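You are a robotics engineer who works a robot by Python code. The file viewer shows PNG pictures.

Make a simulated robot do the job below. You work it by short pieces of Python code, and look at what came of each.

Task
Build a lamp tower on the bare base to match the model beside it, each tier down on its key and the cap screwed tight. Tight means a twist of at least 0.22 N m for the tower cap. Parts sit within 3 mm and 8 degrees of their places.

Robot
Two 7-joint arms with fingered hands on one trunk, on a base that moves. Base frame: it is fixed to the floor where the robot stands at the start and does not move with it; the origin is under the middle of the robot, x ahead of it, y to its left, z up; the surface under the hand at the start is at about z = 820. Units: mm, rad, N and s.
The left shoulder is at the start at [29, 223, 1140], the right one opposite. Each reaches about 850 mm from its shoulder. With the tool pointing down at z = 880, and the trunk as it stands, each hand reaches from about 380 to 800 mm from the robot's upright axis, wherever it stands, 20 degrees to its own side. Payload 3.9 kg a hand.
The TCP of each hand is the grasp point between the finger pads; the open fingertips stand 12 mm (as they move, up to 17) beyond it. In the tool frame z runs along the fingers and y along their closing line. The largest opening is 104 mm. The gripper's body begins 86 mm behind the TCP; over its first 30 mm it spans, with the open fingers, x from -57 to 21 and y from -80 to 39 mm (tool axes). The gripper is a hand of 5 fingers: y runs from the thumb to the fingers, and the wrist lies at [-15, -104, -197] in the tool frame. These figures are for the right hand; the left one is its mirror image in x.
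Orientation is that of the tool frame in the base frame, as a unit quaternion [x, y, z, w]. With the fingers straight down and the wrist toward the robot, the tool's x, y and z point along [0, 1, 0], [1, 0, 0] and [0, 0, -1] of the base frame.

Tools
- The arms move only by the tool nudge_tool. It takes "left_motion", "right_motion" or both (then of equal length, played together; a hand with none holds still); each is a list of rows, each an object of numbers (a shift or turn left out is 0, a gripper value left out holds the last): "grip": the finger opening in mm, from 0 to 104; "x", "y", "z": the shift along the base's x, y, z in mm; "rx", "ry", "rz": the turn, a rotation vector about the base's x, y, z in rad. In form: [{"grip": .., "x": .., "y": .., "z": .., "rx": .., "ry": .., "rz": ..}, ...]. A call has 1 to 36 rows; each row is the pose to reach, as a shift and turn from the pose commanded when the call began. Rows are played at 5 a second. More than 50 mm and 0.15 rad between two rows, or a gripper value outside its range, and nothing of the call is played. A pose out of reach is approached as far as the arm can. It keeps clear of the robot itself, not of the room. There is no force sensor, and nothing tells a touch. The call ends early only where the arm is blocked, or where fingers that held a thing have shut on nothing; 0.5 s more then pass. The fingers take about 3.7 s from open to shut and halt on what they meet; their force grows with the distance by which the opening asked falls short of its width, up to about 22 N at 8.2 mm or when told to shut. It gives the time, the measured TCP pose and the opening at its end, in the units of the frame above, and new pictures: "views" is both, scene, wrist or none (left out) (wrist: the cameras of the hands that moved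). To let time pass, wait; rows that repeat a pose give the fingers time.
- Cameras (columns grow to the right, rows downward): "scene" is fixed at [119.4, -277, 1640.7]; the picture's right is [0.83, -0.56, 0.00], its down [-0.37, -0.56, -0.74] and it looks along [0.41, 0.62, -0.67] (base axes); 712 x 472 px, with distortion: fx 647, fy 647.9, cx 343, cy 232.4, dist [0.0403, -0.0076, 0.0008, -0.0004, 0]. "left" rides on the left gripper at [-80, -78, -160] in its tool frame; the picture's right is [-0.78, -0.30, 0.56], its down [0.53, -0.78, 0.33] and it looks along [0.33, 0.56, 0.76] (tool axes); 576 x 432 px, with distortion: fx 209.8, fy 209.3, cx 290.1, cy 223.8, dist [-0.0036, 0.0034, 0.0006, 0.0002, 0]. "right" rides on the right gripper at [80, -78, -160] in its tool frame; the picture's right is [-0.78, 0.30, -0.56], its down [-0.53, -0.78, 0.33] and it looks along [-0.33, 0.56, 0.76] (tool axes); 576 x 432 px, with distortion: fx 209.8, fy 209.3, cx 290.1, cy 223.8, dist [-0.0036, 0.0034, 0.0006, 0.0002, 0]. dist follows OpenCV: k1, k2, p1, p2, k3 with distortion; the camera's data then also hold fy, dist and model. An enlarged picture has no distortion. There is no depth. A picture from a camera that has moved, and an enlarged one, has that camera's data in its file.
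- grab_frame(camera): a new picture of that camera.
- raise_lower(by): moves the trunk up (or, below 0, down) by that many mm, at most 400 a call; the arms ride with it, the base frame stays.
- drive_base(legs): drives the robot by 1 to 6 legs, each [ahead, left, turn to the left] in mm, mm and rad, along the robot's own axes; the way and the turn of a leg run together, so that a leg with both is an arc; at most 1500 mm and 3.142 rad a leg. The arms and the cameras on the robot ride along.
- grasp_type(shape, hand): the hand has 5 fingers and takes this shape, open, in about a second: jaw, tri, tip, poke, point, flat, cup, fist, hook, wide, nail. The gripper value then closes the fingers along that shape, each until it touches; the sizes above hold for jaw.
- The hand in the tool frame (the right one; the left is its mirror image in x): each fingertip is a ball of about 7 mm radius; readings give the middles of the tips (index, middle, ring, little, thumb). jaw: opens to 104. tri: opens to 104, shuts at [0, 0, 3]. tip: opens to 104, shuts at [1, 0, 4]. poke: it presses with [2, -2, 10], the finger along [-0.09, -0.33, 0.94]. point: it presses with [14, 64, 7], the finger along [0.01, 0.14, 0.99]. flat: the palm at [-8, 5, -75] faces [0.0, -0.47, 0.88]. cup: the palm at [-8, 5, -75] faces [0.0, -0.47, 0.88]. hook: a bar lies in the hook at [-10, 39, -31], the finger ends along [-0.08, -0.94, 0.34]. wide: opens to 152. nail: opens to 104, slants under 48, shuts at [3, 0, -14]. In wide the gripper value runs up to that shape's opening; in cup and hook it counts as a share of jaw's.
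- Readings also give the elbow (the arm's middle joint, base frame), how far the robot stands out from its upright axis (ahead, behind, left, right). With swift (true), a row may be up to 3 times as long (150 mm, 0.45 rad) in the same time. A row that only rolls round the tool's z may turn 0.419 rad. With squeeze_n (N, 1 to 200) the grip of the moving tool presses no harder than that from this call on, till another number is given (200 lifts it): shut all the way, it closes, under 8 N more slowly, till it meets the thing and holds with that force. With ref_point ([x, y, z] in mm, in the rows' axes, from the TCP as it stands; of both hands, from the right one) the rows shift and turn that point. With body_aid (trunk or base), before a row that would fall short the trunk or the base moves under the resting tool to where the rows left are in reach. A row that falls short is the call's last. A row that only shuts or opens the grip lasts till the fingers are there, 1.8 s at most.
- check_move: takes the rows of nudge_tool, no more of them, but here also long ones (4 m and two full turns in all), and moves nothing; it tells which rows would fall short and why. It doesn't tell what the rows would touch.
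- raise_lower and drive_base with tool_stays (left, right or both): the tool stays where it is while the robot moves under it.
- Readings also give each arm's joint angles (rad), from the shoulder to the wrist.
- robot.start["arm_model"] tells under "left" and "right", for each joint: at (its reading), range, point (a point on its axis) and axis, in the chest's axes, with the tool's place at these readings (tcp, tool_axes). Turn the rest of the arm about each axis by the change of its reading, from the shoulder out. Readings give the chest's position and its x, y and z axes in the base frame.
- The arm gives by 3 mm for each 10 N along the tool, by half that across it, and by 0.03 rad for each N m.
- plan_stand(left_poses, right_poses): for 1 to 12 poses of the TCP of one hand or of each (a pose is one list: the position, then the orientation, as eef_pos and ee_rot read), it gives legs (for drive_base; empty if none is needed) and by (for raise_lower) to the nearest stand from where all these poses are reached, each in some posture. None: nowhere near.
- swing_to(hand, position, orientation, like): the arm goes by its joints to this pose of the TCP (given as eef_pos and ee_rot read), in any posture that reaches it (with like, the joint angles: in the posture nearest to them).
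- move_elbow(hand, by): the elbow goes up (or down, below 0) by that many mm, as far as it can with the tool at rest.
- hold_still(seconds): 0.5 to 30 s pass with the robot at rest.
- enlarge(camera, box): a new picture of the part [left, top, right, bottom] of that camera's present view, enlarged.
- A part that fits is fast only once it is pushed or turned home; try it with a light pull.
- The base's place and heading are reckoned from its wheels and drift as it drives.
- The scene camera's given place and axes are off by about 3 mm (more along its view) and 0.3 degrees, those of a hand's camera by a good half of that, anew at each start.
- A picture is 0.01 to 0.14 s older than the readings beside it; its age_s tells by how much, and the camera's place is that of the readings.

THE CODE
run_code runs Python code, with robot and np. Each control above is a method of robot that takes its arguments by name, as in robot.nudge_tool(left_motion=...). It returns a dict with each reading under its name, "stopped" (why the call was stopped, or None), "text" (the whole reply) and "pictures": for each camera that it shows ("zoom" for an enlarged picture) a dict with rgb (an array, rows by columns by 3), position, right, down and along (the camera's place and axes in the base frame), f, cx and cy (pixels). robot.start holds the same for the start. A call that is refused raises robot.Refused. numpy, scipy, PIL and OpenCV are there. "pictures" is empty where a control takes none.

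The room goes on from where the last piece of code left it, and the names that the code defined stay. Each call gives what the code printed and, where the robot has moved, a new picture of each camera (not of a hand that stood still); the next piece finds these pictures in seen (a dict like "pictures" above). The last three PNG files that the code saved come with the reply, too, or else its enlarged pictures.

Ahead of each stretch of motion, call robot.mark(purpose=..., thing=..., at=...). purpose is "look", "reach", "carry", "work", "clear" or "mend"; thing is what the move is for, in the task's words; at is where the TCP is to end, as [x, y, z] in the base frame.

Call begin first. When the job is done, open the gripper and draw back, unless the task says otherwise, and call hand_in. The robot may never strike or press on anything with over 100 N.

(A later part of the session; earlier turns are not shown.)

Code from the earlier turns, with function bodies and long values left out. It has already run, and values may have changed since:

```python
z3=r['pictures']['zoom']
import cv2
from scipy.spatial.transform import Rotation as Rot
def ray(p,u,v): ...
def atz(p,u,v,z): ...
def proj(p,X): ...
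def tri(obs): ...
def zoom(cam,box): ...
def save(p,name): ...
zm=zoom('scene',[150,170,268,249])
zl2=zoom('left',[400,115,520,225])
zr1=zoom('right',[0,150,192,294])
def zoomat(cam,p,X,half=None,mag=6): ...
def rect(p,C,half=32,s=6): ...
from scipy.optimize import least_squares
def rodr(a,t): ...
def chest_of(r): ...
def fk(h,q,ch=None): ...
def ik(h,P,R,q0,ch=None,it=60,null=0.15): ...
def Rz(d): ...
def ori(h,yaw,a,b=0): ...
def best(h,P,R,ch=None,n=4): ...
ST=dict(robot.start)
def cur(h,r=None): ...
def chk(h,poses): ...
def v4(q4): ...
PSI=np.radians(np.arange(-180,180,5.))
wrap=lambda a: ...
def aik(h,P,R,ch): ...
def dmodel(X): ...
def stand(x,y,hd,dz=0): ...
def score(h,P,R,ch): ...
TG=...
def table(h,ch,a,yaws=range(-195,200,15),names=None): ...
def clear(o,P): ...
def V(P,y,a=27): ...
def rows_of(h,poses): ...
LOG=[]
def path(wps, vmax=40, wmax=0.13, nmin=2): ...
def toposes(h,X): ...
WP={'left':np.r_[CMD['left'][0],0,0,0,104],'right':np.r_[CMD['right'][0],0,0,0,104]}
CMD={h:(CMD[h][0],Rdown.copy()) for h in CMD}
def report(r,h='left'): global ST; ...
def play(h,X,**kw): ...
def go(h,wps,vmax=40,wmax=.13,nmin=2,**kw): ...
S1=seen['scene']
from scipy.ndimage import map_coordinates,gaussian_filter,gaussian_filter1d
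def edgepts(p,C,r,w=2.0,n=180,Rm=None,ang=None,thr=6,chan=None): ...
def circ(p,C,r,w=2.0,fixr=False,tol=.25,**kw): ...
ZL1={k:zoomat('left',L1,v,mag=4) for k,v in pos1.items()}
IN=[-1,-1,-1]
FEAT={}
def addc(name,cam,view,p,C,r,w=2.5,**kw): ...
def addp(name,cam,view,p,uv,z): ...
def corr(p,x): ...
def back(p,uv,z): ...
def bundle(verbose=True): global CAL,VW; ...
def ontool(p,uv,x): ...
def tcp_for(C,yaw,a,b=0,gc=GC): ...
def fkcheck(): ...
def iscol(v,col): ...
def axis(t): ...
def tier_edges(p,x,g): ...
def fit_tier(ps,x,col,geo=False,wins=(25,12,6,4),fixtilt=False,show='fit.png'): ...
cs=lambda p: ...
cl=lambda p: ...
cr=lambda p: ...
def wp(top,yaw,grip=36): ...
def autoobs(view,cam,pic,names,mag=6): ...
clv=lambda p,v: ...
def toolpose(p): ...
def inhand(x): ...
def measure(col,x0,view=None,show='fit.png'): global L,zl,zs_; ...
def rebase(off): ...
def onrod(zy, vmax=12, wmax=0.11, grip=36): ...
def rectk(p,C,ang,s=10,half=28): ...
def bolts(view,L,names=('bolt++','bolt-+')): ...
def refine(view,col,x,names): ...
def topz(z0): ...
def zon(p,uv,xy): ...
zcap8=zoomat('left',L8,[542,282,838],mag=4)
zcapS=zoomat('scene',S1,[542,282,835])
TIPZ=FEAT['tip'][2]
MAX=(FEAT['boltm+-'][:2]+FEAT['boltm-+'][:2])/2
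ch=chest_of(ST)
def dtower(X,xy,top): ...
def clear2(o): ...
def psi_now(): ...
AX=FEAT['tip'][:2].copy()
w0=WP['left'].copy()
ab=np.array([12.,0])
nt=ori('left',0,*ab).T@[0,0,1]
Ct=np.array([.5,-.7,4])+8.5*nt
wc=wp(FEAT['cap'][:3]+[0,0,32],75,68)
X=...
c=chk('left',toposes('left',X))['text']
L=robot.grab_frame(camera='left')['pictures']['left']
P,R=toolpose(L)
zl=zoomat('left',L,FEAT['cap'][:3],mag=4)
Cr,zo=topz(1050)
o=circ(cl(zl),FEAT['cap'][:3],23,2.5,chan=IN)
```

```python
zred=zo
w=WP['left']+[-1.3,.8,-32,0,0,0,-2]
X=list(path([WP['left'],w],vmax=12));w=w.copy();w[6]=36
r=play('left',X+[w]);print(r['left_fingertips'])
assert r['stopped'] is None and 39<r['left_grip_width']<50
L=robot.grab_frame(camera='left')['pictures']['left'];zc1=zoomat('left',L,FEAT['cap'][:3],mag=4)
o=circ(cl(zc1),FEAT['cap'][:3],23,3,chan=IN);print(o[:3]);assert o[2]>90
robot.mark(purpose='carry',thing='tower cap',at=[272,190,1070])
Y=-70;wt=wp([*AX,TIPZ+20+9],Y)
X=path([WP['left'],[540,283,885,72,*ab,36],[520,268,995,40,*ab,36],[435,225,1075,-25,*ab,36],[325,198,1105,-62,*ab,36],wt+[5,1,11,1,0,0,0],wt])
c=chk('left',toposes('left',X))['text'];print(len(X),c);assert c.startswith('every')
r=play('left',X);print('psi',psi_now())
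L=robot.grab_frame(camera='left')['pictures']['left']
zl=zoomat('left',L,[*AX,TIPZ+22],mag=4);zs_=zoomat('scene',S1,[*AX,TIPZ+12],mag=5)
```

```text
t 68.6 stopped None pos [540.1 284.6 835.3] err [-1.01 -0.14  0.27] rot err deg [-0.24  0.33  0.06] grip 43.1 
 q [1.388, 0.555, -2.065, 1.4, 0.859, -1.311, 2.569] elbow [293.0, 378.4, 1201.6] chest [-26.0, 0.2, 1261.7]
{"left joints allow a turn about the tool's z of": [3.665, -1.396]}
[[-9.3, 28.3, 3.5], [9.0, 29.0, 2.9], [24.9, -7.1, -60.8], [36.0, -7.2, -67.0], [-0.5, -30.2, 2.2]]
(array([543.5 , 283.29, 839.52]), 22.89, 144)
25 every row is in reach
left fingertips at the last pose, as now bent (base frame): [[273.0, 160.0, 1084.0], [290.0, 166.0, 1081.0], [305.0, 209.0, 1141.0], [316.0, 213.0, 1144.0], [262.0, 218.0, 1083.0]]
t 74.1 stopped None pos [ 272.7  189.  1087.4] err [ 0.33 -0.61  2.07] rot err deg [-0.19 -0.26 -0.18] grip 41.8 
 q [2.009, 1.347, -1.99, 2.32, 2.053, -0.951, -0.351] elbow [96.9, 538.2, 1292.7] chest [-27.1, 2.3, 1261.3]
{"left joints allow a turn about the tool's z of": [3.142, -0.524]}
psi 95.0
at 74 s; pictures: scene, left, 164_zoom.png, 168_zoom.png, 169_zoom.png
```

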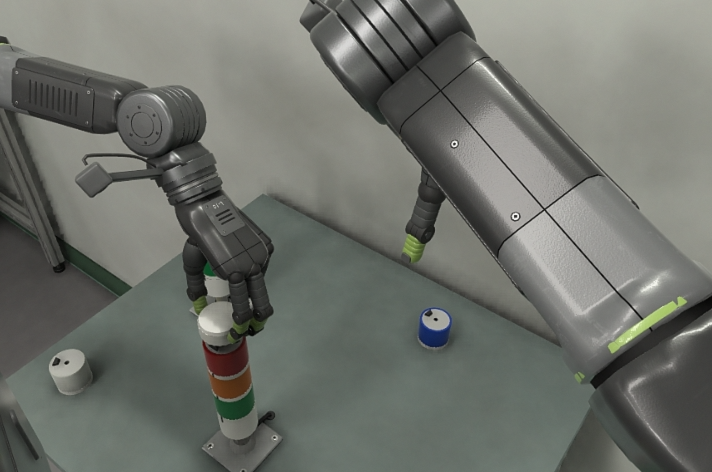

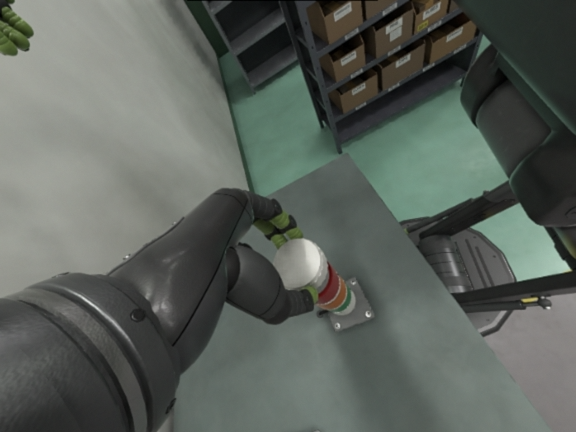

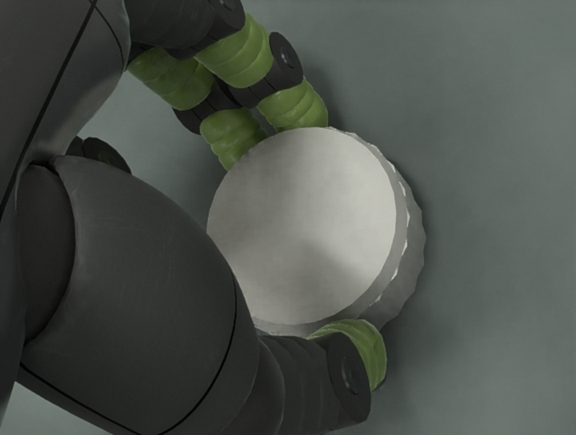

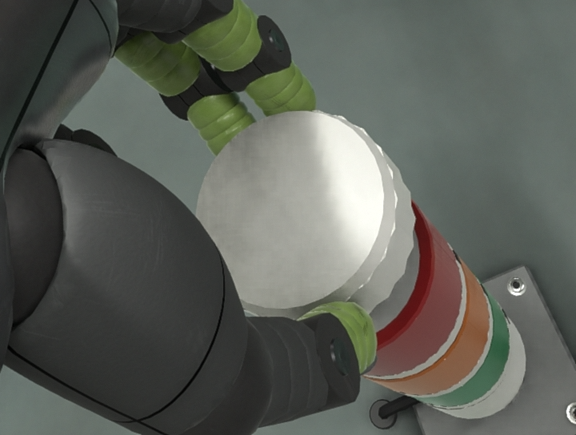

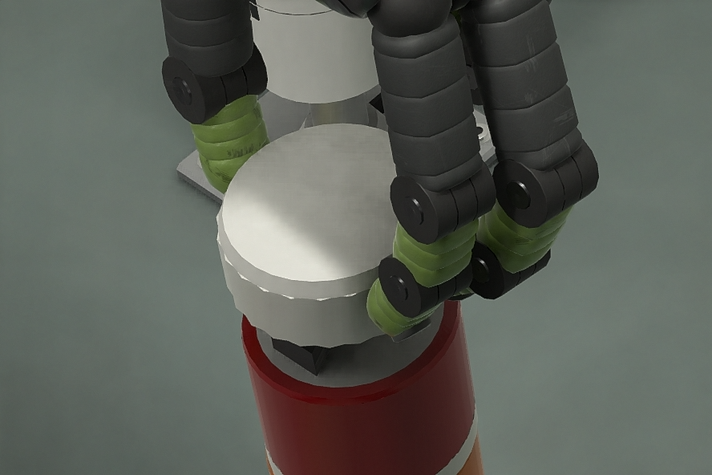

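```python
def frame(n):
    e1=np.cross([0,1,0],n);e1/=np.linalg.norm(e1);return np.c_[e1,np.cross(n,e1),n]
CG=dict(r=25.1,h=20.)
def fit_cap(ps,x,wins=(3,1.5,1,.8),geo=False,bottom=True,show='fit.png'):
    x=np.array(x,float);g=np.array([CG['r'],CG['h']])
    for it,w in enumerate(wins):
        M=[];n=axis(x[3:5]);F=frame(n)
        for p in ps:
            M.append((p,0,edgepts(p,x[:3],23,w,Rm=F,thr=15,chan=IN)[1]))
            if it>0 and bottom:
                d=p['position']-x[:3];az=np.degrees(np.arctan2(d[1],d[0]))
                M.append((p,1,edgepts(p,x[:3]-g[1]*n,g[0],w+.5,Rm=F,ang=az+np.arange(-65,65,1.5),thr=15,chan=IN)[1]))
        def res(y,split=False):
            n=axis(y[3:5]);out=[];gg=y[5:7] if geo else g
            for p,k,uv in M:
                C=y[:3]-k*gg[1]*n;d=np.outer((uv[:,0]-p['cx'])/p['f'],p['right'])+np.outer((uv[:,1]-p['cy'])/p['f'],p['down'])+p['along']
                Q=p['position']+d*(((C-p['position'])@n)/(d@n))[:,None];out.append(np.linalg.norm(Q-C,axis=1)-(gg[0] if k else 23))
            if split: return out
            out.append(y[3:5]*(1 if it==0 else .01))
            return np.concatenate(out)
        f=least_squares(res,np.r_[x,g] if geo else x,loss='cauchy',f_scale=.25);x=f.x[:5]
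        if geo and it>0: g=f.x[5:7]
    n=axis(x[3:5]);F=frame(n);t=np.radians(np.arange(0,360,6));D=np.outer(np.cos(t),F[:,0])+np.outer(np.sin(t),F[:,1]);outs=[]
    for p in ps:
        im=p['rgb'].copy()
        for u,v in proj(p,np.vstack([x[:3]+23*D,x[:3]-g[1]*n+g[0]*D])): cv2.circle(im,(int(round(u)),int(round(v))),1,(255,0,255),-1)
        outs.append(np.pad(im,((0,480-im.shape[0]),(0,0),(0,0))))
    if show: save(np.hstack(outs),show)
    print('top',x[:3],'tilt',x[3:5],'bottom',x[:3]-20*n,[(int((np.abs(r_)<.3).sum()),len(r_)) for r_ in res(f.x,True)],g if geo else '')
    return x
zL10=zc1
fit_cap([cs(z3),clv(zcap8,'L8')],np.r_[FEAT['cap'][:3],0,0],wins=(1,1,1,.8),geo=True,show=None)
bi=bolts('L11',L,('bolt++','bolt-+','bolt--'));bundle(False);print(VW['L11'],FEAT['tip'])
C0=tri([(cs(zs_),325,202),(clv(zl,'L11'),290,210)]);print(C0)
fit_cap([cs(zs_)],np.r_[C0[0],0,0],wins=(1.5,1.5,1,.8),show=None)
fit_cap([clv(zl,'L11')],np.r_[C0[0],0,0],wins=(1.5,1.5,1,.8),show=None)
xc=fit_cap([cs(zs_),clv(zl,'L11')],np.r_[C0[0],0,0],wins=(1.5,1.5,1,.8))
P,R=toolpose(L);print('tool-cmd',P-CMD['left'][0],np.degrees(Rot.from_matrix(R@CMD['left'][1].T).as_rotvec()))
```

```text
top [542.51 283.17 839.52] tilt [0.11 0.2 ] bottom [542.47 283.1  819.52] [(176, 180), (51, 63), (165, 180), (74, 87)] [24.57 20.  ]
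bolt++ [0.35 1.15 0.  ] 98
bolt-+ [0.35 1.15 0.  ] 90
bolt-- [0.35 0.95 0.  ] 75
[ 0.07 -0.23  0.12  0.08  0.01 -0.02] [ 271.82  190.26 1060.86]
(array([ 270.53,  188.7 , 1089.81]), [0.05, 0.05])
top [ 272.31  192.58 1085.64] tilt [-0.14  0.2 ] bottom [ 272.35  192.51 1065.64] [(128, 148), (51, 79)] 
top [ 267.86  191.86 1101.57] tilt [ 5.76 -3.54] bottom [ 265.86  193.08 1081.71] [(93, 142), (10, 47)] 
top [ 271.17  187.72 1091.21] tilt [0.3  0.41] bottom [ 271.07  187.58 1071.21] [(121, 143), (31, 81), (144, 155), (18, 70)] 
tool-cmd [ 0.81 -1.2   0.96] [-0.16 -0.39 -0.24]
at 74 s; pictures: fit.png
```

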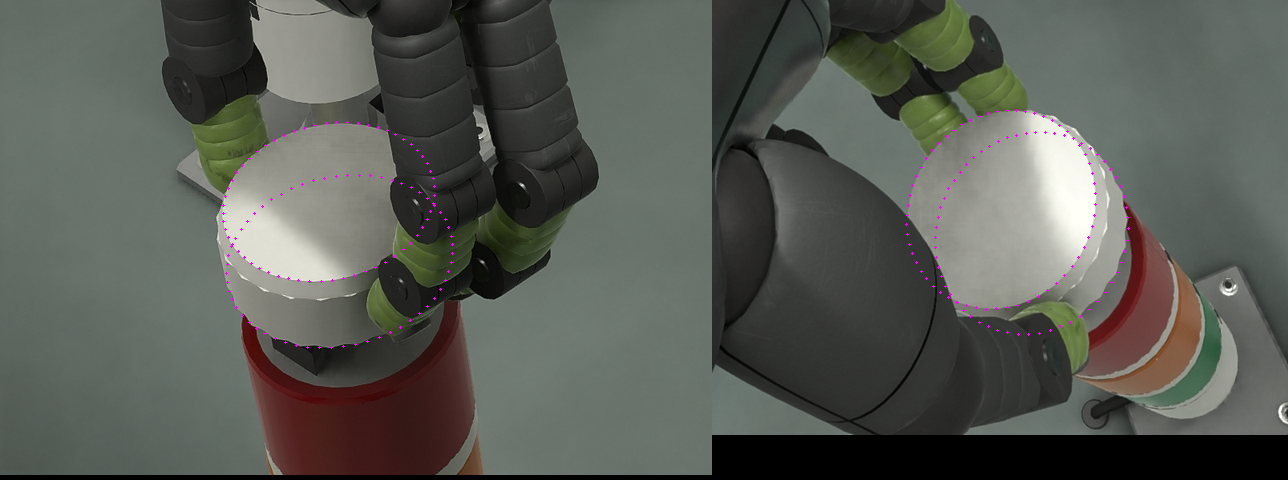

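```python
CG['r']=24.57
xc=fit_cap([cs(zs_),clv(zl,'L11')],xc,wins=(1,1,.8,.8),show=None)
AX=FEAT['tip'][:2].copy();TIPZ=FEAT['tip'][2];BZ=FEAT['base'][2]
rebase([.6,-1.0,.8]);Ct,nt,ab=inhand(xc)
r=play('left',[wp([*AX,z],Y) for z in (1086.5,1082.5,1079.5,1077,1075)])
def mcap(z0,view='L11',scene=True):
    global L,zl,zs_
    L=robot.grab_frame(camera='left')['pictures']['left']
    zl=zoomat('left',L,[*AX,z0-12],mag=4);zs_=zoomat('scene',S1,[*AX,1055],mag=6)
    P,R=toolpose(L);print('tool-cmd',P-CMD['left'][0],np.degrees(Rot.from_matrix(R@CMD['left'][1].T).as_rotvec()))
    return fit_cap(([cs(zs_)] if scene else [])+[clv(zl,view)],[*AX,z0,0,0],wins=(2.5,1.5,1,.8))
xc=mcap(1075);inhand(xc)
```

```text
top [ 271.09  187.67 1091.16] tilt [0.74 0.36] bottom [ 270.84  187.55 1071.17] [(122, 143), (47, 80), (143, 156), (52, 68)] 
in hand [-3.09  0.24 -4.49] [-0.19 -0.   -0.98] a,b [11.18  0.09]
t 75.5 stopped None pos [ 273.3  191.4 1069. ] err [-0.46  0.17 -1.  ] rot err deg [-0.06  0.33 -0.22] grip 42.2 
 q [1.97, 1.353, -2.007, 2.32, 2.009, -0.925, -0.367] elbow [95.0, 537.0, 1289.1] chest [-27.5, 1.9, 1261.3]
{"left joints allow a turn about the tool's z of": [3.316, -0.524]}
tool-cmd [ 0.51  0.42 -0.19] [-0.04  0.1  -0.1 ]
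top [ 272.65  190.83 1074.69] tilt [ 1.09 -0.07] bottom [ 272.27  190.85 1054.7 ] [(122, 146), (37, 74), (109, 155), (41, 71)] 
in hand [-2.07 -0.01 -4.38] [-0.18  0.01 -0.98] a,b [10.18 -0.35]
at 76 s; pictures: scene, left, fit.png
```

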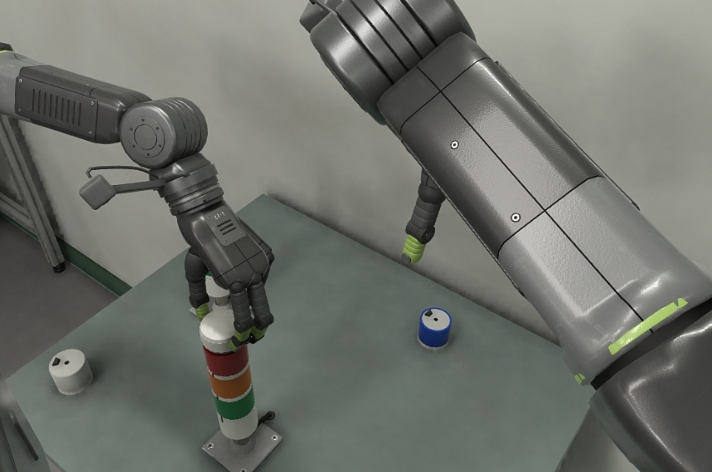

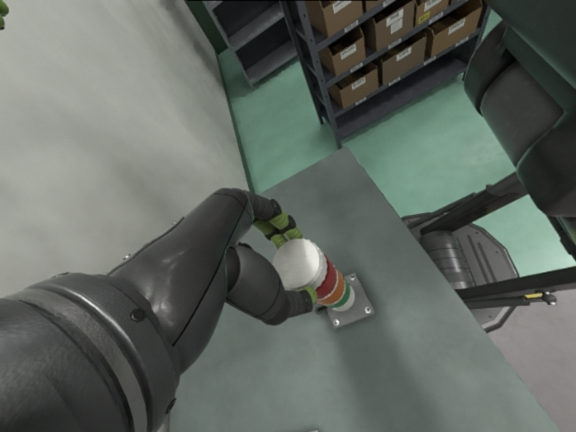

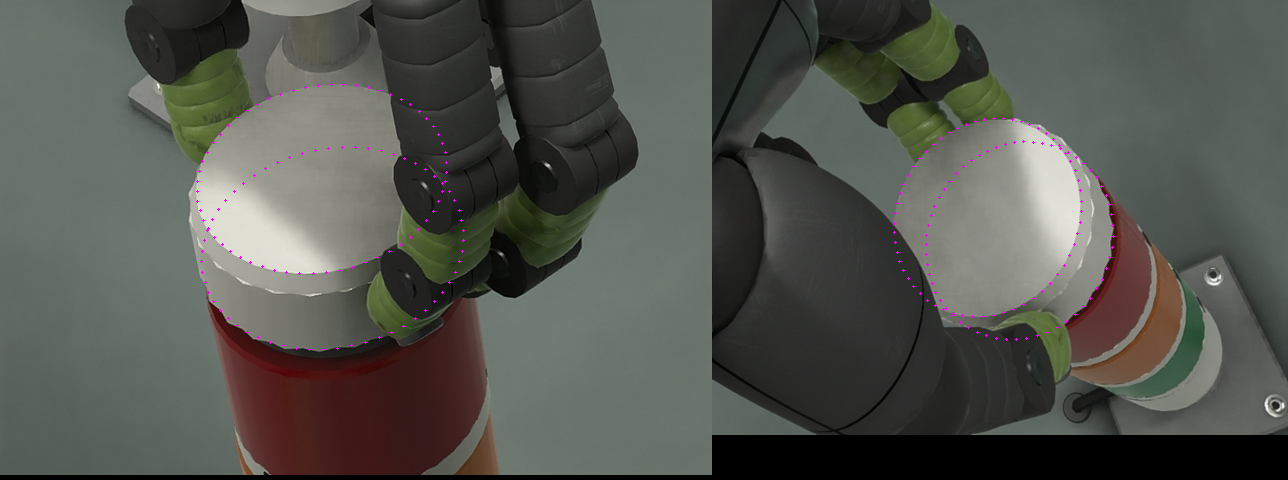

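```python
Ct=np.array([-2.4,.05,-4.4]);ab=np.array([10.7,-.1])
r=play('left',[wp([*AX,z],Y) for z in (1073.2,1071.6,1070.2)])
xc=mcap(1072);inhand(xc);save(zs_,'a.png')
```

```text
t 76.4 stopped None pos [ 272.6  192.7 1068.9] err [-0.66  1.88  3.47] rot err deg [ 0.11 -0.06 -0.22] grip 42.1 
 q [1.965, 1.36, -2.009, 2.328, 1.99, -0.913, -0.365] elbow [95.7, 541.2, 1287.6] chest [-28.9, 1.0, 1261.7]
{"left joints allow a turn about the tool's z of": [3.316, -0.524]}
tool-cmd [ 0.   -1.31  2.81] [-0.11 -0.37 -0.08]
top [ 271.56  189.26 1074.6 ] tilt [ 0.58 -0.03] bottom [ 271.36  189.27 1054.6 ] [(120, 147), (50, 74), (132, 153), (45, 68)] 
in hand [-3.79  0.9  -8.61] [-0.18  0.01 -0.98] a,b [10.17 -0.33]
at 76 s; pictures: scene, fit.png, a.png
```

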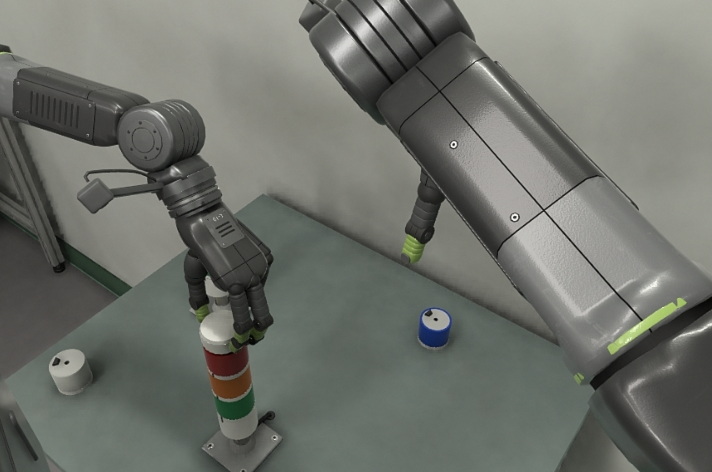

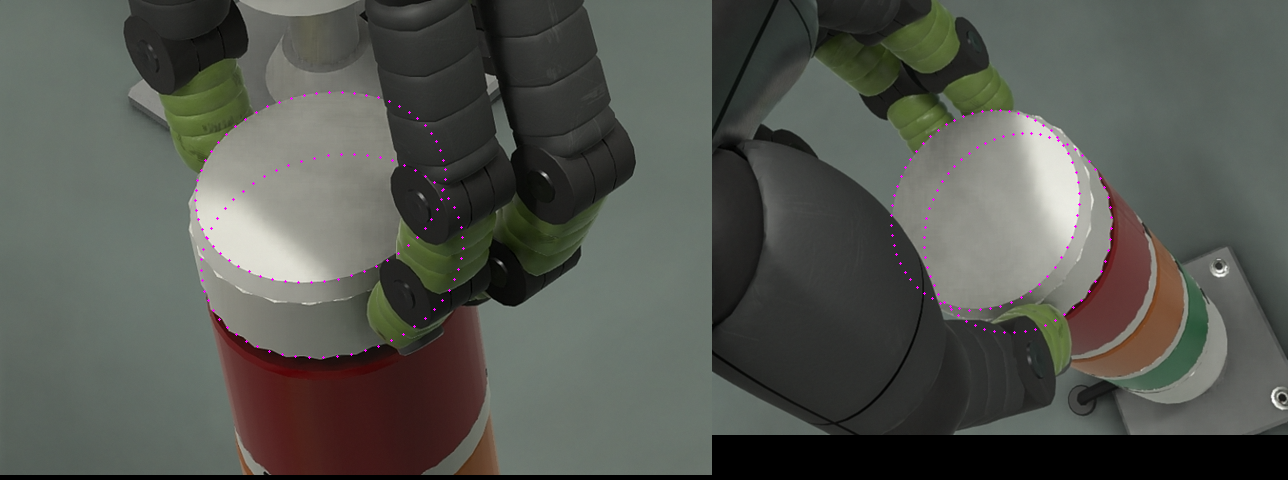

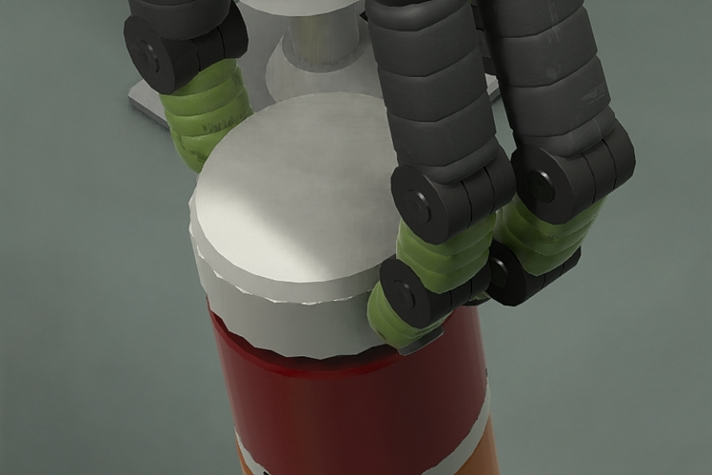

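```python
def caph(z):
    x=fit_cap([cs(z)],[*AX,1072,0,0],wins=(3,1.5,1,.8),show=None)
    o=cs(z)['position'];d=x[:3]-o;t=((AX-o[:2])@d[:2])/(d[:2]@d[:2]);print('cap top on axis',o+t*d);return o+t*d
caph(zs_);CAPS=[(Y,zl,zs_)]
robot.mark(purpose='work',thing='tower cap',at=[271,190,1065])
X=onrod([(1071,Y),(1070.3,-240)],wmax=.13)
c=chk('left',toposes('left',X))['text'];print(len(X),c);assert c.startswith('every')
r=play('left',X);print(r['left_fingertips'])
L=robot.grab_frame(camera='left')['pictures']['left']
P,R=toolpose(L);print('tool-cmd',P-CMD['left'][0],np.degrees(Rot.from_matrix(R@CMD['left'][1].T).as_rotvec()))
zl=zoomat('left',L,[*AX,1060],mag=4);zs_=zoomat('scene',S1,[*AX,1055],mag=6);CAPS.append((-240,zl,zs_))
```

```text
top [ 271.47  189.12 1074.85] tilt [0.15 0.36] bottom [ 271.41  189.   1054.85] [(125, 145), (48, 73)] 
cap top on axis [ 271.83  190.25 1073.49]
23 every row is in reach
left fingertips at the last pose, as now bent (base frame): [[264.0, 219.0, 1063.0], [249.0, 211.0, 1060.0], [241.0, 169.0, 1125.0], [230.0, 161.0, 1128.0], [285.0, 164.0, 1062.0]]
t 81.4 stopped None pos [ 271.3  189.7 1068.8] err [0.79 0.25 3.27] rot err deg [ 0.18 -0.33  0.29] grip 42.0 
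 q [1.97, 0.464, -1.983, 2.26, 1.969, -1.803, -2.449] elbow [289.0, 355.5, 1371.5] chest [-27.1, 0.7, 1261.8]
{"left joints allow a turn about the tool's z of": [0.698, -2.618]}
[[-9.6, 27.1, 3.6], [8.9, 27.9, 3.7], [25.3, -3.2, -64.3], [37.0, -5.0, -70.0], [1.1, -30.6, 2.8]]
tool-cmd [-1.34 -0.12  2.48] [ 0.08 -0.01  0.33]
at 81 s; pictures: scene, left, 185_zoom.png, 186_zoom.png
```

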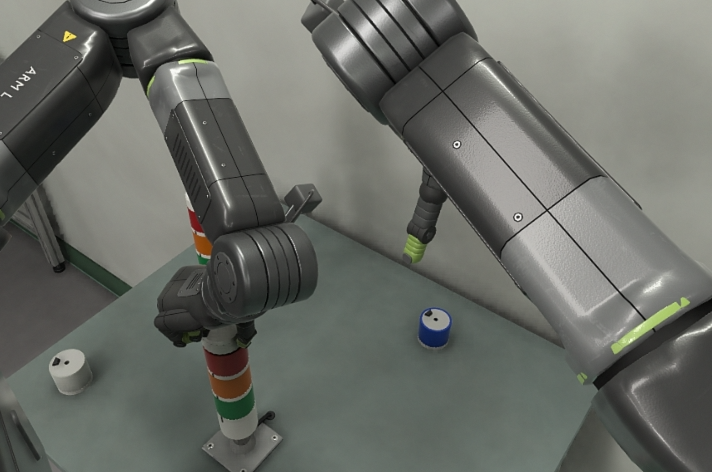

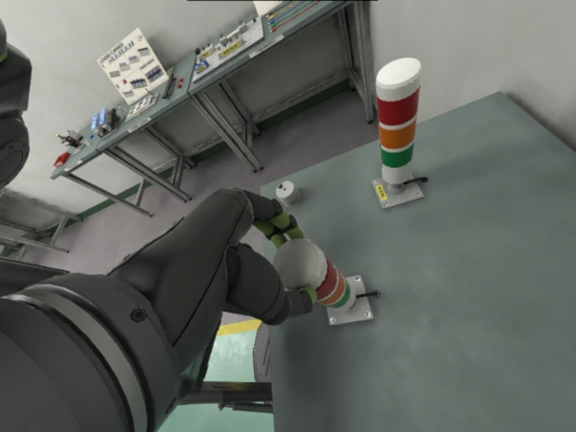

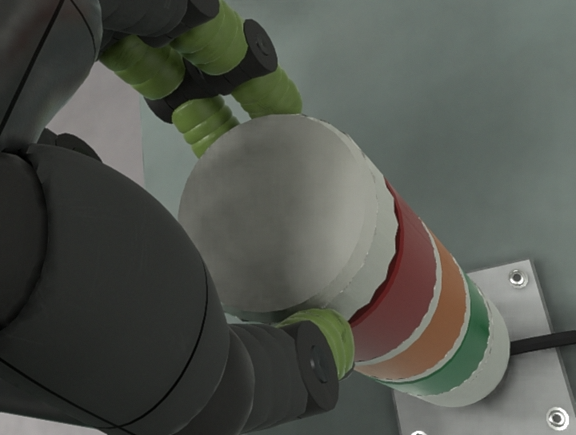

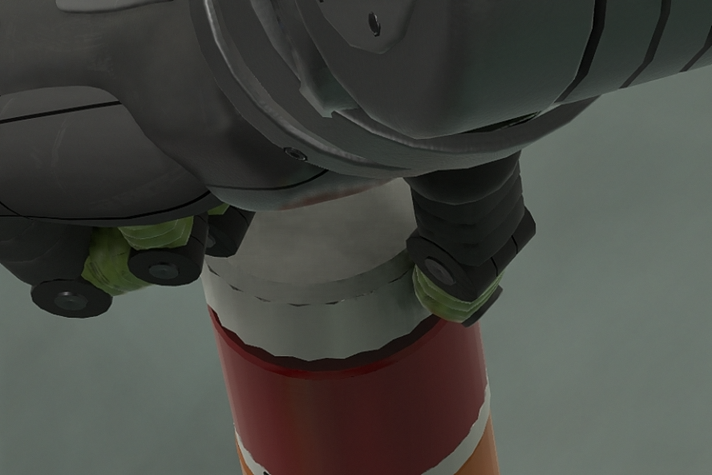

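```python
def look_cap():
    global L,zl,zs_
    L=robot.grab_frame(camera='left')['pictures']['left']
    P,R=toolpose(L);print('tool-cmd',P-CMD['left'][0],np.degrees(Rot.from_matrix(R@CMD['left'][1].T).as_rotvec()),ST['left_fingertips'])
    zl=zoom('left',[228,210,372,318]);zs_=zoomat('scene',S1,[*AX,1055],mag=6);CAPS.append((WP['left'][3],zl,zs_))
def windback(z):
    w0=WP['left'].copy();w0[6]=62
    X=[w0]+list(onrod([(z,w0[3]),(z,Y)],wmax=.135,grip=62))
    c=chk('left',toposes('left',X))['text'];assert c.startswith('every'),c
    return play('left',X)
Ct=np.array([-1.8,-.6,-4.5])
r=windback(1071);look_cap();caph(zs_)
```

```text
t 87.2 stopped None pos [ 273.7  190.1 1064.9] err [ 0.79  0.1  -1.35] rot err deg [-0.21  0.01  0.16] grip 60.8 
 q [2.1, 1.342, -2.168, 2.33, 2.012, -0.871, -0.384] elbow [97.6, 539.5, 1295.1] chest [-28.6, 2.1, 1261.8]
{"left joints allow a turn about the tool's z of": [3.316, -0.524]}
tool-cmd [ 0.67 -0.88  0.82] [-0.34 -0.06  0.16] [[-8.7, 37.9, 4.3], [9.6, 37.7, 4.6], [24.8, -6.9, -56.7], [36.9, -8.4, -63.2], [-0.7, -39.4, 3.1]]
top [ 271.58  189.67 1073.76] tilt [0.2  0.22] bottom [ 271.51  189.59 1053.76] [(125, 142), (59, 73)] 
cap top on axis [ 271.78  190.27 1073.03]
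at 87 s; pictures: scene, left, 191_zoom.png, 192_zoom.png
```

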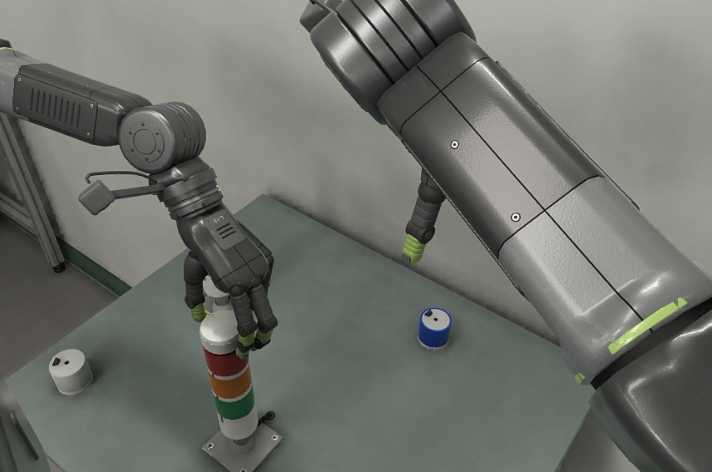

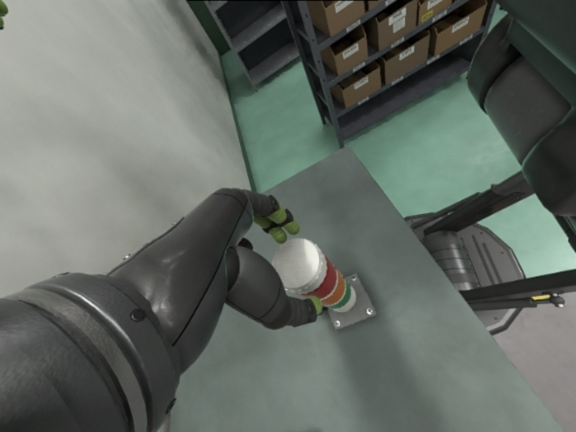

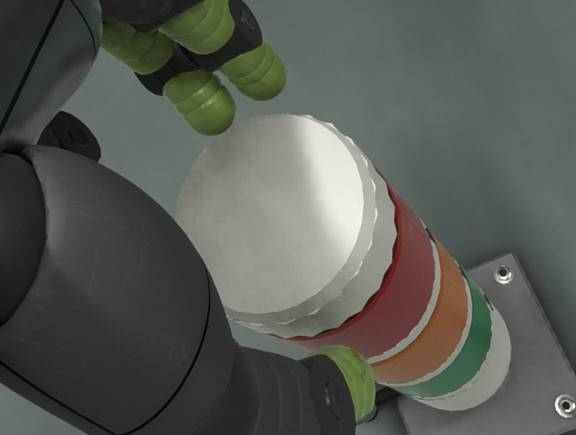

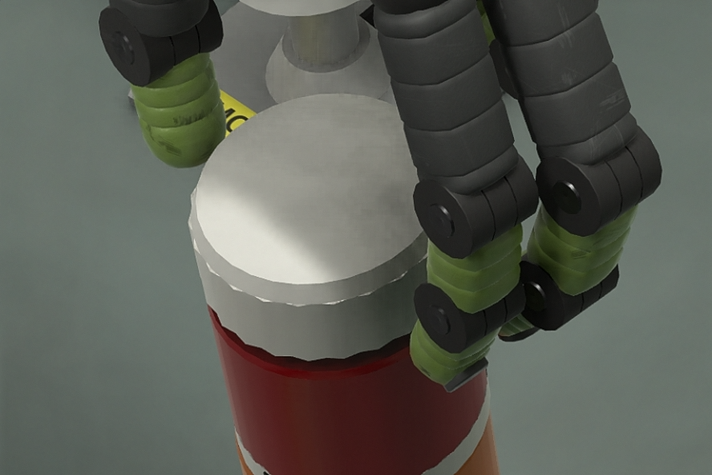

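```python
def stroke(zg,z1_,y1=-240,press=2.):
    w0=wp([*AX,zg],Y,36)
    X=[w0]+list(onrod([(zg,Y),(zg-press,Y-12),(z1_,y1)],wmax=.13))
    if abs(WP['left'][2]-w0[2])>.01: X=[wp([*AX,zg],Y,58)]+X
    c=chk('left',toposes('left',X))['text'];assert c.startswith('every'),c
    return play('left',X)
r=stroke(1072,1069.3);look_cap()
save(np.vstack([c[2]['rgb'][270:400,180:480] for c in CAPS]).repeat(2,0).repeat(2,1),'a.png');save(zl,'b.png')
```

```text
t 93.2 stopped None pos [ 270.4  190.8 1067.1] err [-0.31  0.48  2.55] rot err deg [ 0.01  0.46 -0.05] grip 41.5 
 q [1.96, 0.469, -1.979, 2.257, 1.965, -1.806, -2.463] elbow [291.1, 353.8, 1370.5] chest [-28.1, 0.1, 1262.2]
{"left joints allow a turn about the tool's z of": [0.698, -2.618]}
tool-cmd [-1.21  0.15  1.6 ] [-0.03  0.69 -0.12] [[-9.5, 28.4, 3.8], [8.3, 28.4, 3.9], [25.3, -5.0, -66.1], [36.5, -4.7, -70.2], [-0.2, -30.3, 3.2]]
at 93 s; pictures: scene, left, a.png, b.png
```

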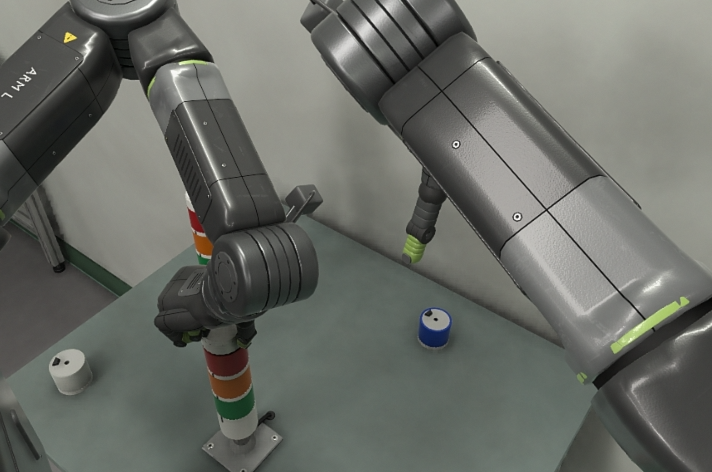

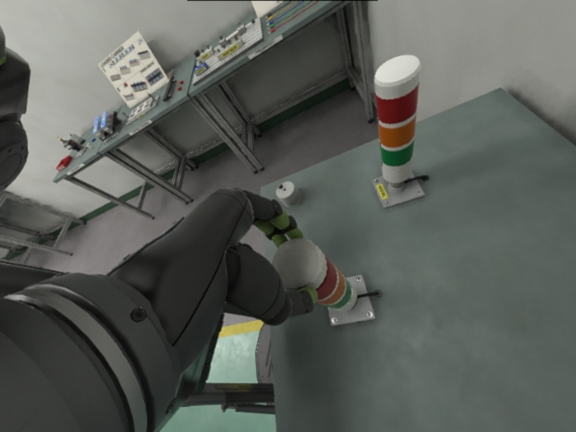

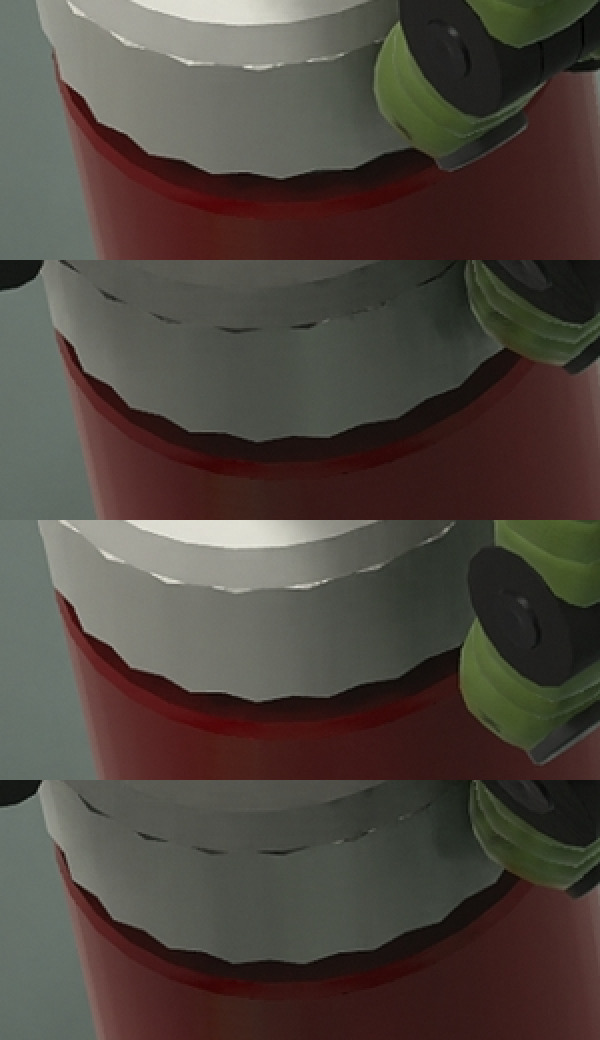

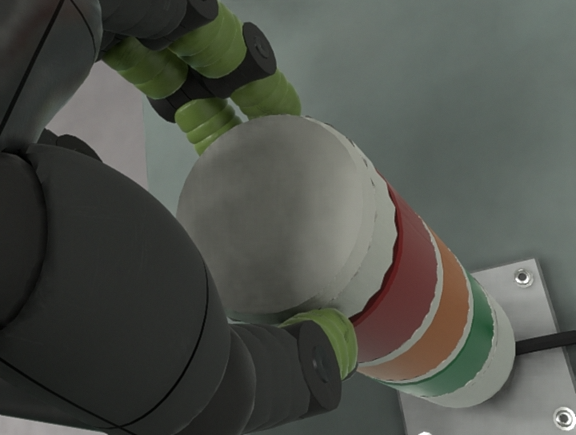

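```python
def capstate(z):
    p=cs(z);th=np.radians(np.arange(200,275,.5));zz=np.arange(1045,1058,.05)
    P=np.stack([np.repeat(AX[0]+24.57*np.cos(th),len(zz)),np.repeat(AX[1]+24.57*np.sin(th),len(zz)),np.tile(zz,len(th))],1);uv=proj(p,P)
    g=map_coordinates(gaussian_filter(p['rgb'][...,1].astype(float),.6),[uv[:,1],uv[:,0]],order=1).reshape(len(th),-1)
    e=zz[gaussian_filter1d(g,4,axis=1,order=1).argmax(1)]
    A=np.c_[np.ones(len(th)),th-th.mean(),np.cos(24*th),np.sin(24*th)]
    f=least_squares(lambda x:A@x-e,[np.median(e),0,0,0],loss='cauchy',f_scale=.15).x
    return round(float(f[0]),2),round(float(np.degrees(np.arctan2(f[3],f[2]))/24%15),1),round(float(np.hypot(f[2],f[3])),2)
for c in CAPS: print(c[0],capstate(c[2]))
P0=np.r_[AX,1066]
print(chk('left',[(P0,ori('left',y,a)) for y,a in [(-200,8),(-160,5),(-120,2),(-90,0),(-80,0),(-75,0),(-70,0),(-65,0)]])['text'])
print(chk('left',[(P0,ori('left',y,a)) for y,a in [(-240,0),(-250,0),(-260,0),(-265,0),(-270,0),(-275,0),(-280,0)]])['text'])
```

```text
-70 (1053.32, 6.0, 0.39)
-240 (1052.84, 0.7, 0.39)
-70.0 (1052.85, 0.7, 0.39)
-240.0 (1052.37, 10.6, 0.39)
every row is in reach
left fingertips at the last pose, as now bent (base frame): [[275.0, 162.0, 1062.0], [291.0, 169.0, 1062.0], [292.0, 206.0, 1132.0], [303.0, 211.0, 1137.0], [259.0, 218.0, 1063.0]]
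left hand would fall short: row 7 (row 7: joint 6, 7 at its end (1 is at the shoulder); short by 2.0 mm and 0.052 rad; another posture of the arm reaches the last pose; with body_aid the robot looks for a place from which the rows are in reach)
left fingertips at the last pose, as now bent (base frame): [[285.0, 217.0, 1062.0], [269.0, 220.0, 1062.0], [246.0, 191.0, 1132.0], [234.0, 193.0, 1137.0], [266.0, 162.0, 1063.0]]
at 93 s; pictures: scene
```

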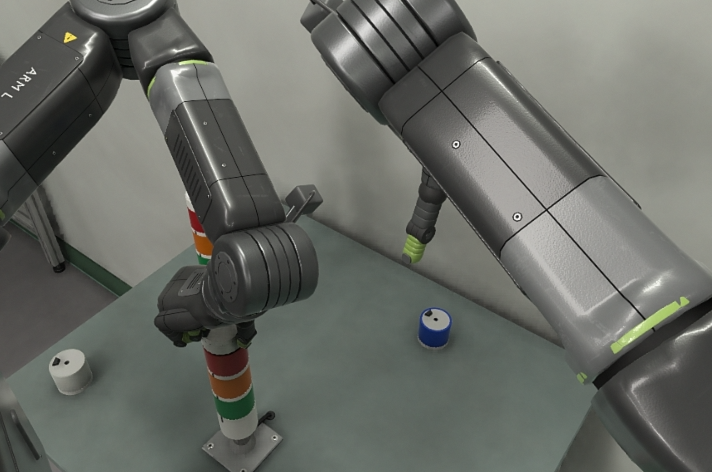

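```python
YA,YB=-73,-260
PC=AX+[.2,.3]
h=capstate(zs_)[0]
w0=WP['left'].copy();w0[6]=62
X=[w0]+list(path([w0,[*PC,h+15,YA,0,0,62]],wmax=.135))
r=play('left',X);hs=[capstate(zoomat('scene',S1,[*AX,1055],mag=6))];print(hs,r['left_fingertips'])
def roll(z,y0,y1,grip,wmax): return list(path([[*PC,z,y0,0,0,grip],[*PC,z,y1,0,0,grip]],wmax=wmax))
def stroke2(y1=YB,**kw):
    z=WP['left'][2];X=[[*PC,z,YA,0,0,36]]+roll(z,YA,y1,36,.22)
    c=chk('left',toposes('left',np.array(X)))['text'];assert c.startswith('every'),c
    r=play('left',np.array(X),**kw);look_cap();hs.append(capstate(zs_));print('cap',hs[-2],'->',hs[-1]);return r
r=stroke2()
```

```text
t 99.0 stopped None pos [ 271.5  192.  1068.5] err [-0.52  1.44  1.13] rot err deg [-0.45 -0.07  0.14] grip 62.6 
 q [2.133, 1.388, -2.159, 2.443, 1.806, -0.848, -0.332] elbow [78.6, 542.1, 1296.3] chest [-29.6, 3.1, 1263.4]
{"left joints allow a turn about the tool's z of": [3.491, -0.175]}
[(1052.38, 10.5, 0.39)] [[-8.4, 38.1, 4.2], [8.6, 38.4, 4.0], [24.9, -6.9, -54.7], [35.8, -8.4, -61.6], [0.2, -38.9, 3.6]]
t 103.5 stopped None pos [ 272.5  190.8 1066.3] err [ 0.48  0.24 -1.07] rot err deg [ 0.09  0.24 -0.13] grip 41.6 
 q [1.976, 0.513, -1.972, 2.288, 1.894, -1.827, -2.876] elbow [285.5, 368.4, 1373.2] chest [-29.0, 0.9, 1262.0]
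{"left joints allow a turn about the tool's z of": [0.175, -3.316]}
tool-cmd [ 0.18  0.37 -0.69] [ 0.22  0.46 -0.18] [[-8.7, 28.0, 3.7], [9.8, 27.8, 4.2], [24.7, -5.0, -64.6], [37.6, -5.1, -70.4], [0.0, -29.9, 2.8]]
cap (1052.38, 10.5, 0.39) -> (1051.88, 4.0, 0.39)
at 103 s; pictures: scene, left, 204_zoom.png, 208_zoom.png, 209_zoom.png
```

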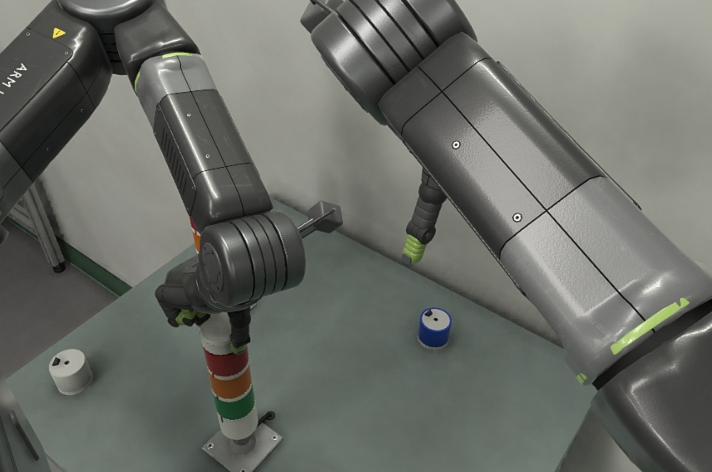

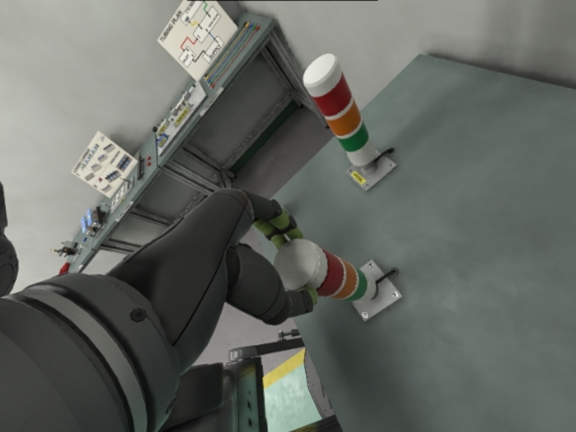

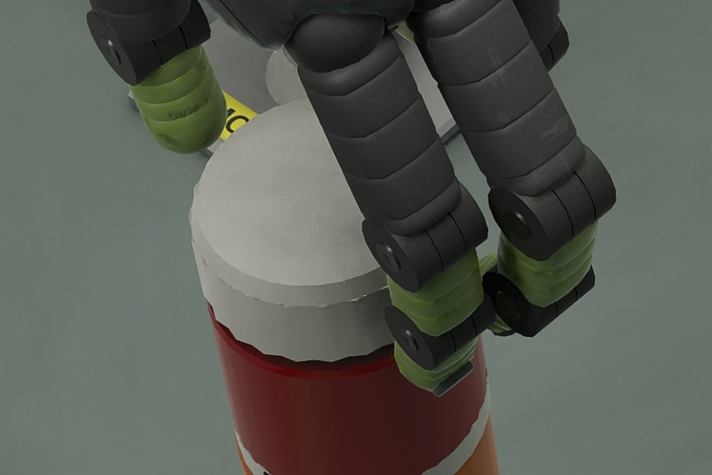

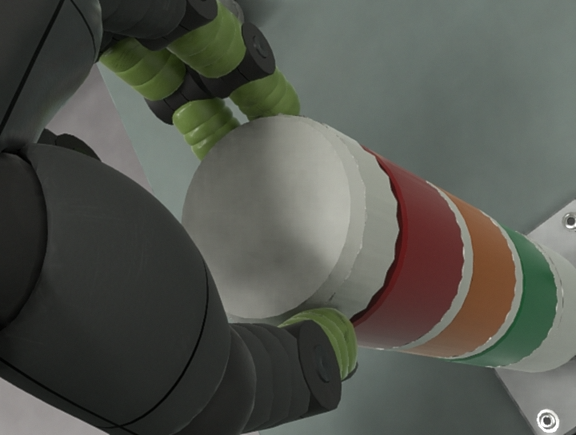

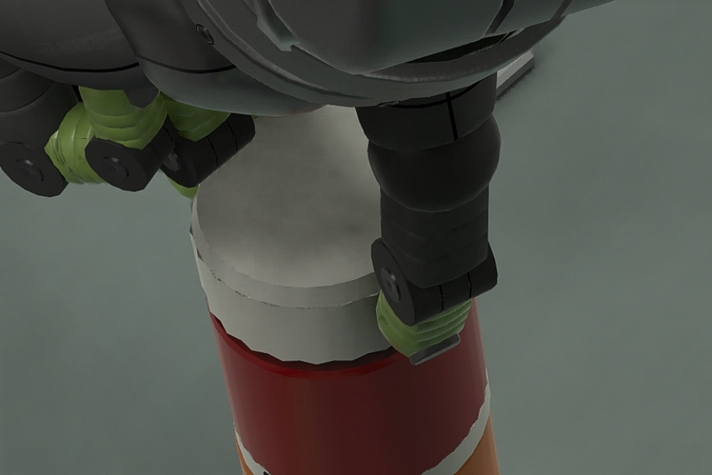

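```python
def back2():
    w0=WP['left'].copy();z=hs[-1][0]+15;w0[6]=62
    w1=w0.copy();w1[2]=z;w1[3]+=4
    X=[w0,w1]+roll(z,w1[3],YA,62,.26)
    return play('left',np.array(X))
for i in range(4):
    r=back2();assert r['stopped'] is None
    r=stroke2();assert r['stopped'] is None
    if hs[-2][0]-hs[-1][0]<.44 or abs((hs[-2][1]-hs[-1][1])%15-7)>2 or hs[-1][0]<1050.1: break
print(hs);save(zs_,'a.png')
```

```text
t 108.0 stopped None pos [ 271.5  191.7 1067.5] err [-0.52  1.14  0.62] rot err deg [-0.36  0.06  0.02] grip 62.7 
 q [2.119, 1.388, -2.147, 2.442, 1.805, -0.85, -0.332] elbow [79.7, 546.0, 1293.0] chest [-29.3, 1.5, 1263.0]
{"left joints allow a turn about the tool's z of": [3.491, -0.175]}
t 112.5 stopped None pos [ 271.1  190.9 1066.2] err [-0.92  0.34 -0.68] rot err deg [0.08 0.35 0.1 ] grip 41.9 
 q [1.983, 0.51, -1.981, 2.288, 1.899, -1.817, -2.875] elbow [283.0, 366.4, 1373.1] chest [-26.9, 0.3, 1262.9]
{"left joints allow a turn about the tool's z of": [0.175, -3.316]}
tool-cmd [-0.54 -0.61 -0.65] [0.19 0.51 0.06] [[-8.8, 28.0, 3.3], [8.8, 27.6, 3.4], [25.4, -4.0, -66.3], [37.1, -6.3, -70.5], [0.5, -29.2, 3.2]]
cap (1051.88, 4.0, 0.39) -> (1051.35, 12.1, 0.38)
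t 117.1 stopped None pos [ 271.3  191.6 1067. ] err [-0.72  1.04  0.65] rot err deg [-0.32 -0.16  0.25] grip 62.2 
 q [2.086, 1.389, -2.115, 2.445, 1.789, -0.852, -0.321] elbow [82.3, 541.6, 1291.3] chest [-29.9, 1.5, 1262.8]
{"left joints allow a turn about the tool's z of": [3.491, -0.175]}
t 122.1 stopped None pos [ 271.4  192.  1066.5] err [-0.62  1.44  0.15] rot err deg [-0.03  0.34 -0.13] grip 40.8 
 q [1.972, 0.518, -1.969, 2.292, 1.892, -1.829, -2.873] elbow [284.8, 368.2, 1372.2] chest [-27.2, 1.9, 1262.2]
{"left joints allow a turn about the tool's z of": [0.175, -3.316]}
tool-cmd [-2.13  0.96 -1.24] [ 0.17  0.5  -0.01] [[-8.9, 27.0, 3.8], [9.1, 27.5, 4.0], [24.8, -5.1, -65.4], [37.0, -5.0, -69.8], [0.1, -29.9, 3.3]]
cap (1051.35, 12.1, 0.38) -> (1050.83, 4.8, 0.39)
t 127.1 stopped None pos [ 272.6  192.3 1066.2] err [0.58 1.74 0.37] rot err deg [-0.11 -0.02  0.02] grip 62.6 
 q [2.072, 1.391, -2.107, 2.442, 1.789, -0.857, -0.328] elbow [82.1, 542.1, 1291.2] chest [-28.0, 1.4, 1264.7]
{"left joints allow a turn about the tool's z of": [3.491, -0.175]}
t 131.6 stopped None pos [ 271.4  190.7 1066.7] err [-0.62  0.14  0.87] rot err deg [ 0.1   0.12 -0.02] grip 40.9 
 q [1.979, 0.511, -1.983, 2.288, 1.89, -1.815, -2.873] elbow [280.6, 365.0, 1373.8] chest [-27.6, 0.3, 1263.7]
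{"left joints allow a turn about the tool's z of": [0.175, -3.316]}
tool-cmd [-1.13  0.36 -0.26] [0.14 0.34 0.12] [[-7.1, 28.4, 4.1], [8.9, 26.7, 3.1], [25.2, -5.5, -65.9], [37.6, -6.1, -70.9], [-0.3, -29.2, 3.3]]
cap (1050.83, 4.8, 0.39) -> (1050.32, 14.2, 0.39)
t 136.1 stopped None pos [ 271.6  191.1 1065.3] err [-0.42  0.54 -0.02] rot err deg [-0.23 -0.03  0.14] grip 62.4 
 q [2.1, 1.388, -2.14, 2.443, 1.789, -0.845, -0.328] elbow [83.2, 542.4, 1294.1] chest [-28.5, 2.6, 1264.3]
{"left joints allow a turn about the tool's z of": [3.491, -0.175]}
t 140.6 stopped None pos [ 271.3  191.  1064.8] err [-0.72  0.44 -0.52] rot err deg [ 0.1   0.12 -0.02] grip 40.9 
 q [1.963, 0.517, -1.969, 2.29, 1.885, -1.829, -2.868] elbow [284.2, 371.2, 1368.1] chest [-26.9, 1.2, 1263.0]
{"left joints allow a turn about the tool's z of": [0.175, -3.316]}
tool-cmd [-0.73  0.18  0.17] [0.08 0.32 0.08] [[-8.5, 28.4, 4.3], [9.2, 28.7, 3.8], [24.7, -3.8, -66.3], [37.1, -5.3, -70.9], [-0.2, -29.6, 3.4]]
cap (1050.32, 14.2, 0.39) -> (1049.8, 6.3, 0.39)
[(1052.38, 10.5, 0.39), (1051.88, 4.0, 0.39), (1051.35, 12.1, 0.38), (1050.83, 4.8, 0.39), (1050.32, 14.2, 0.39), (1049.8, 6.3, 0.39)]
at 141 s; pictures: scene, a.png
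```

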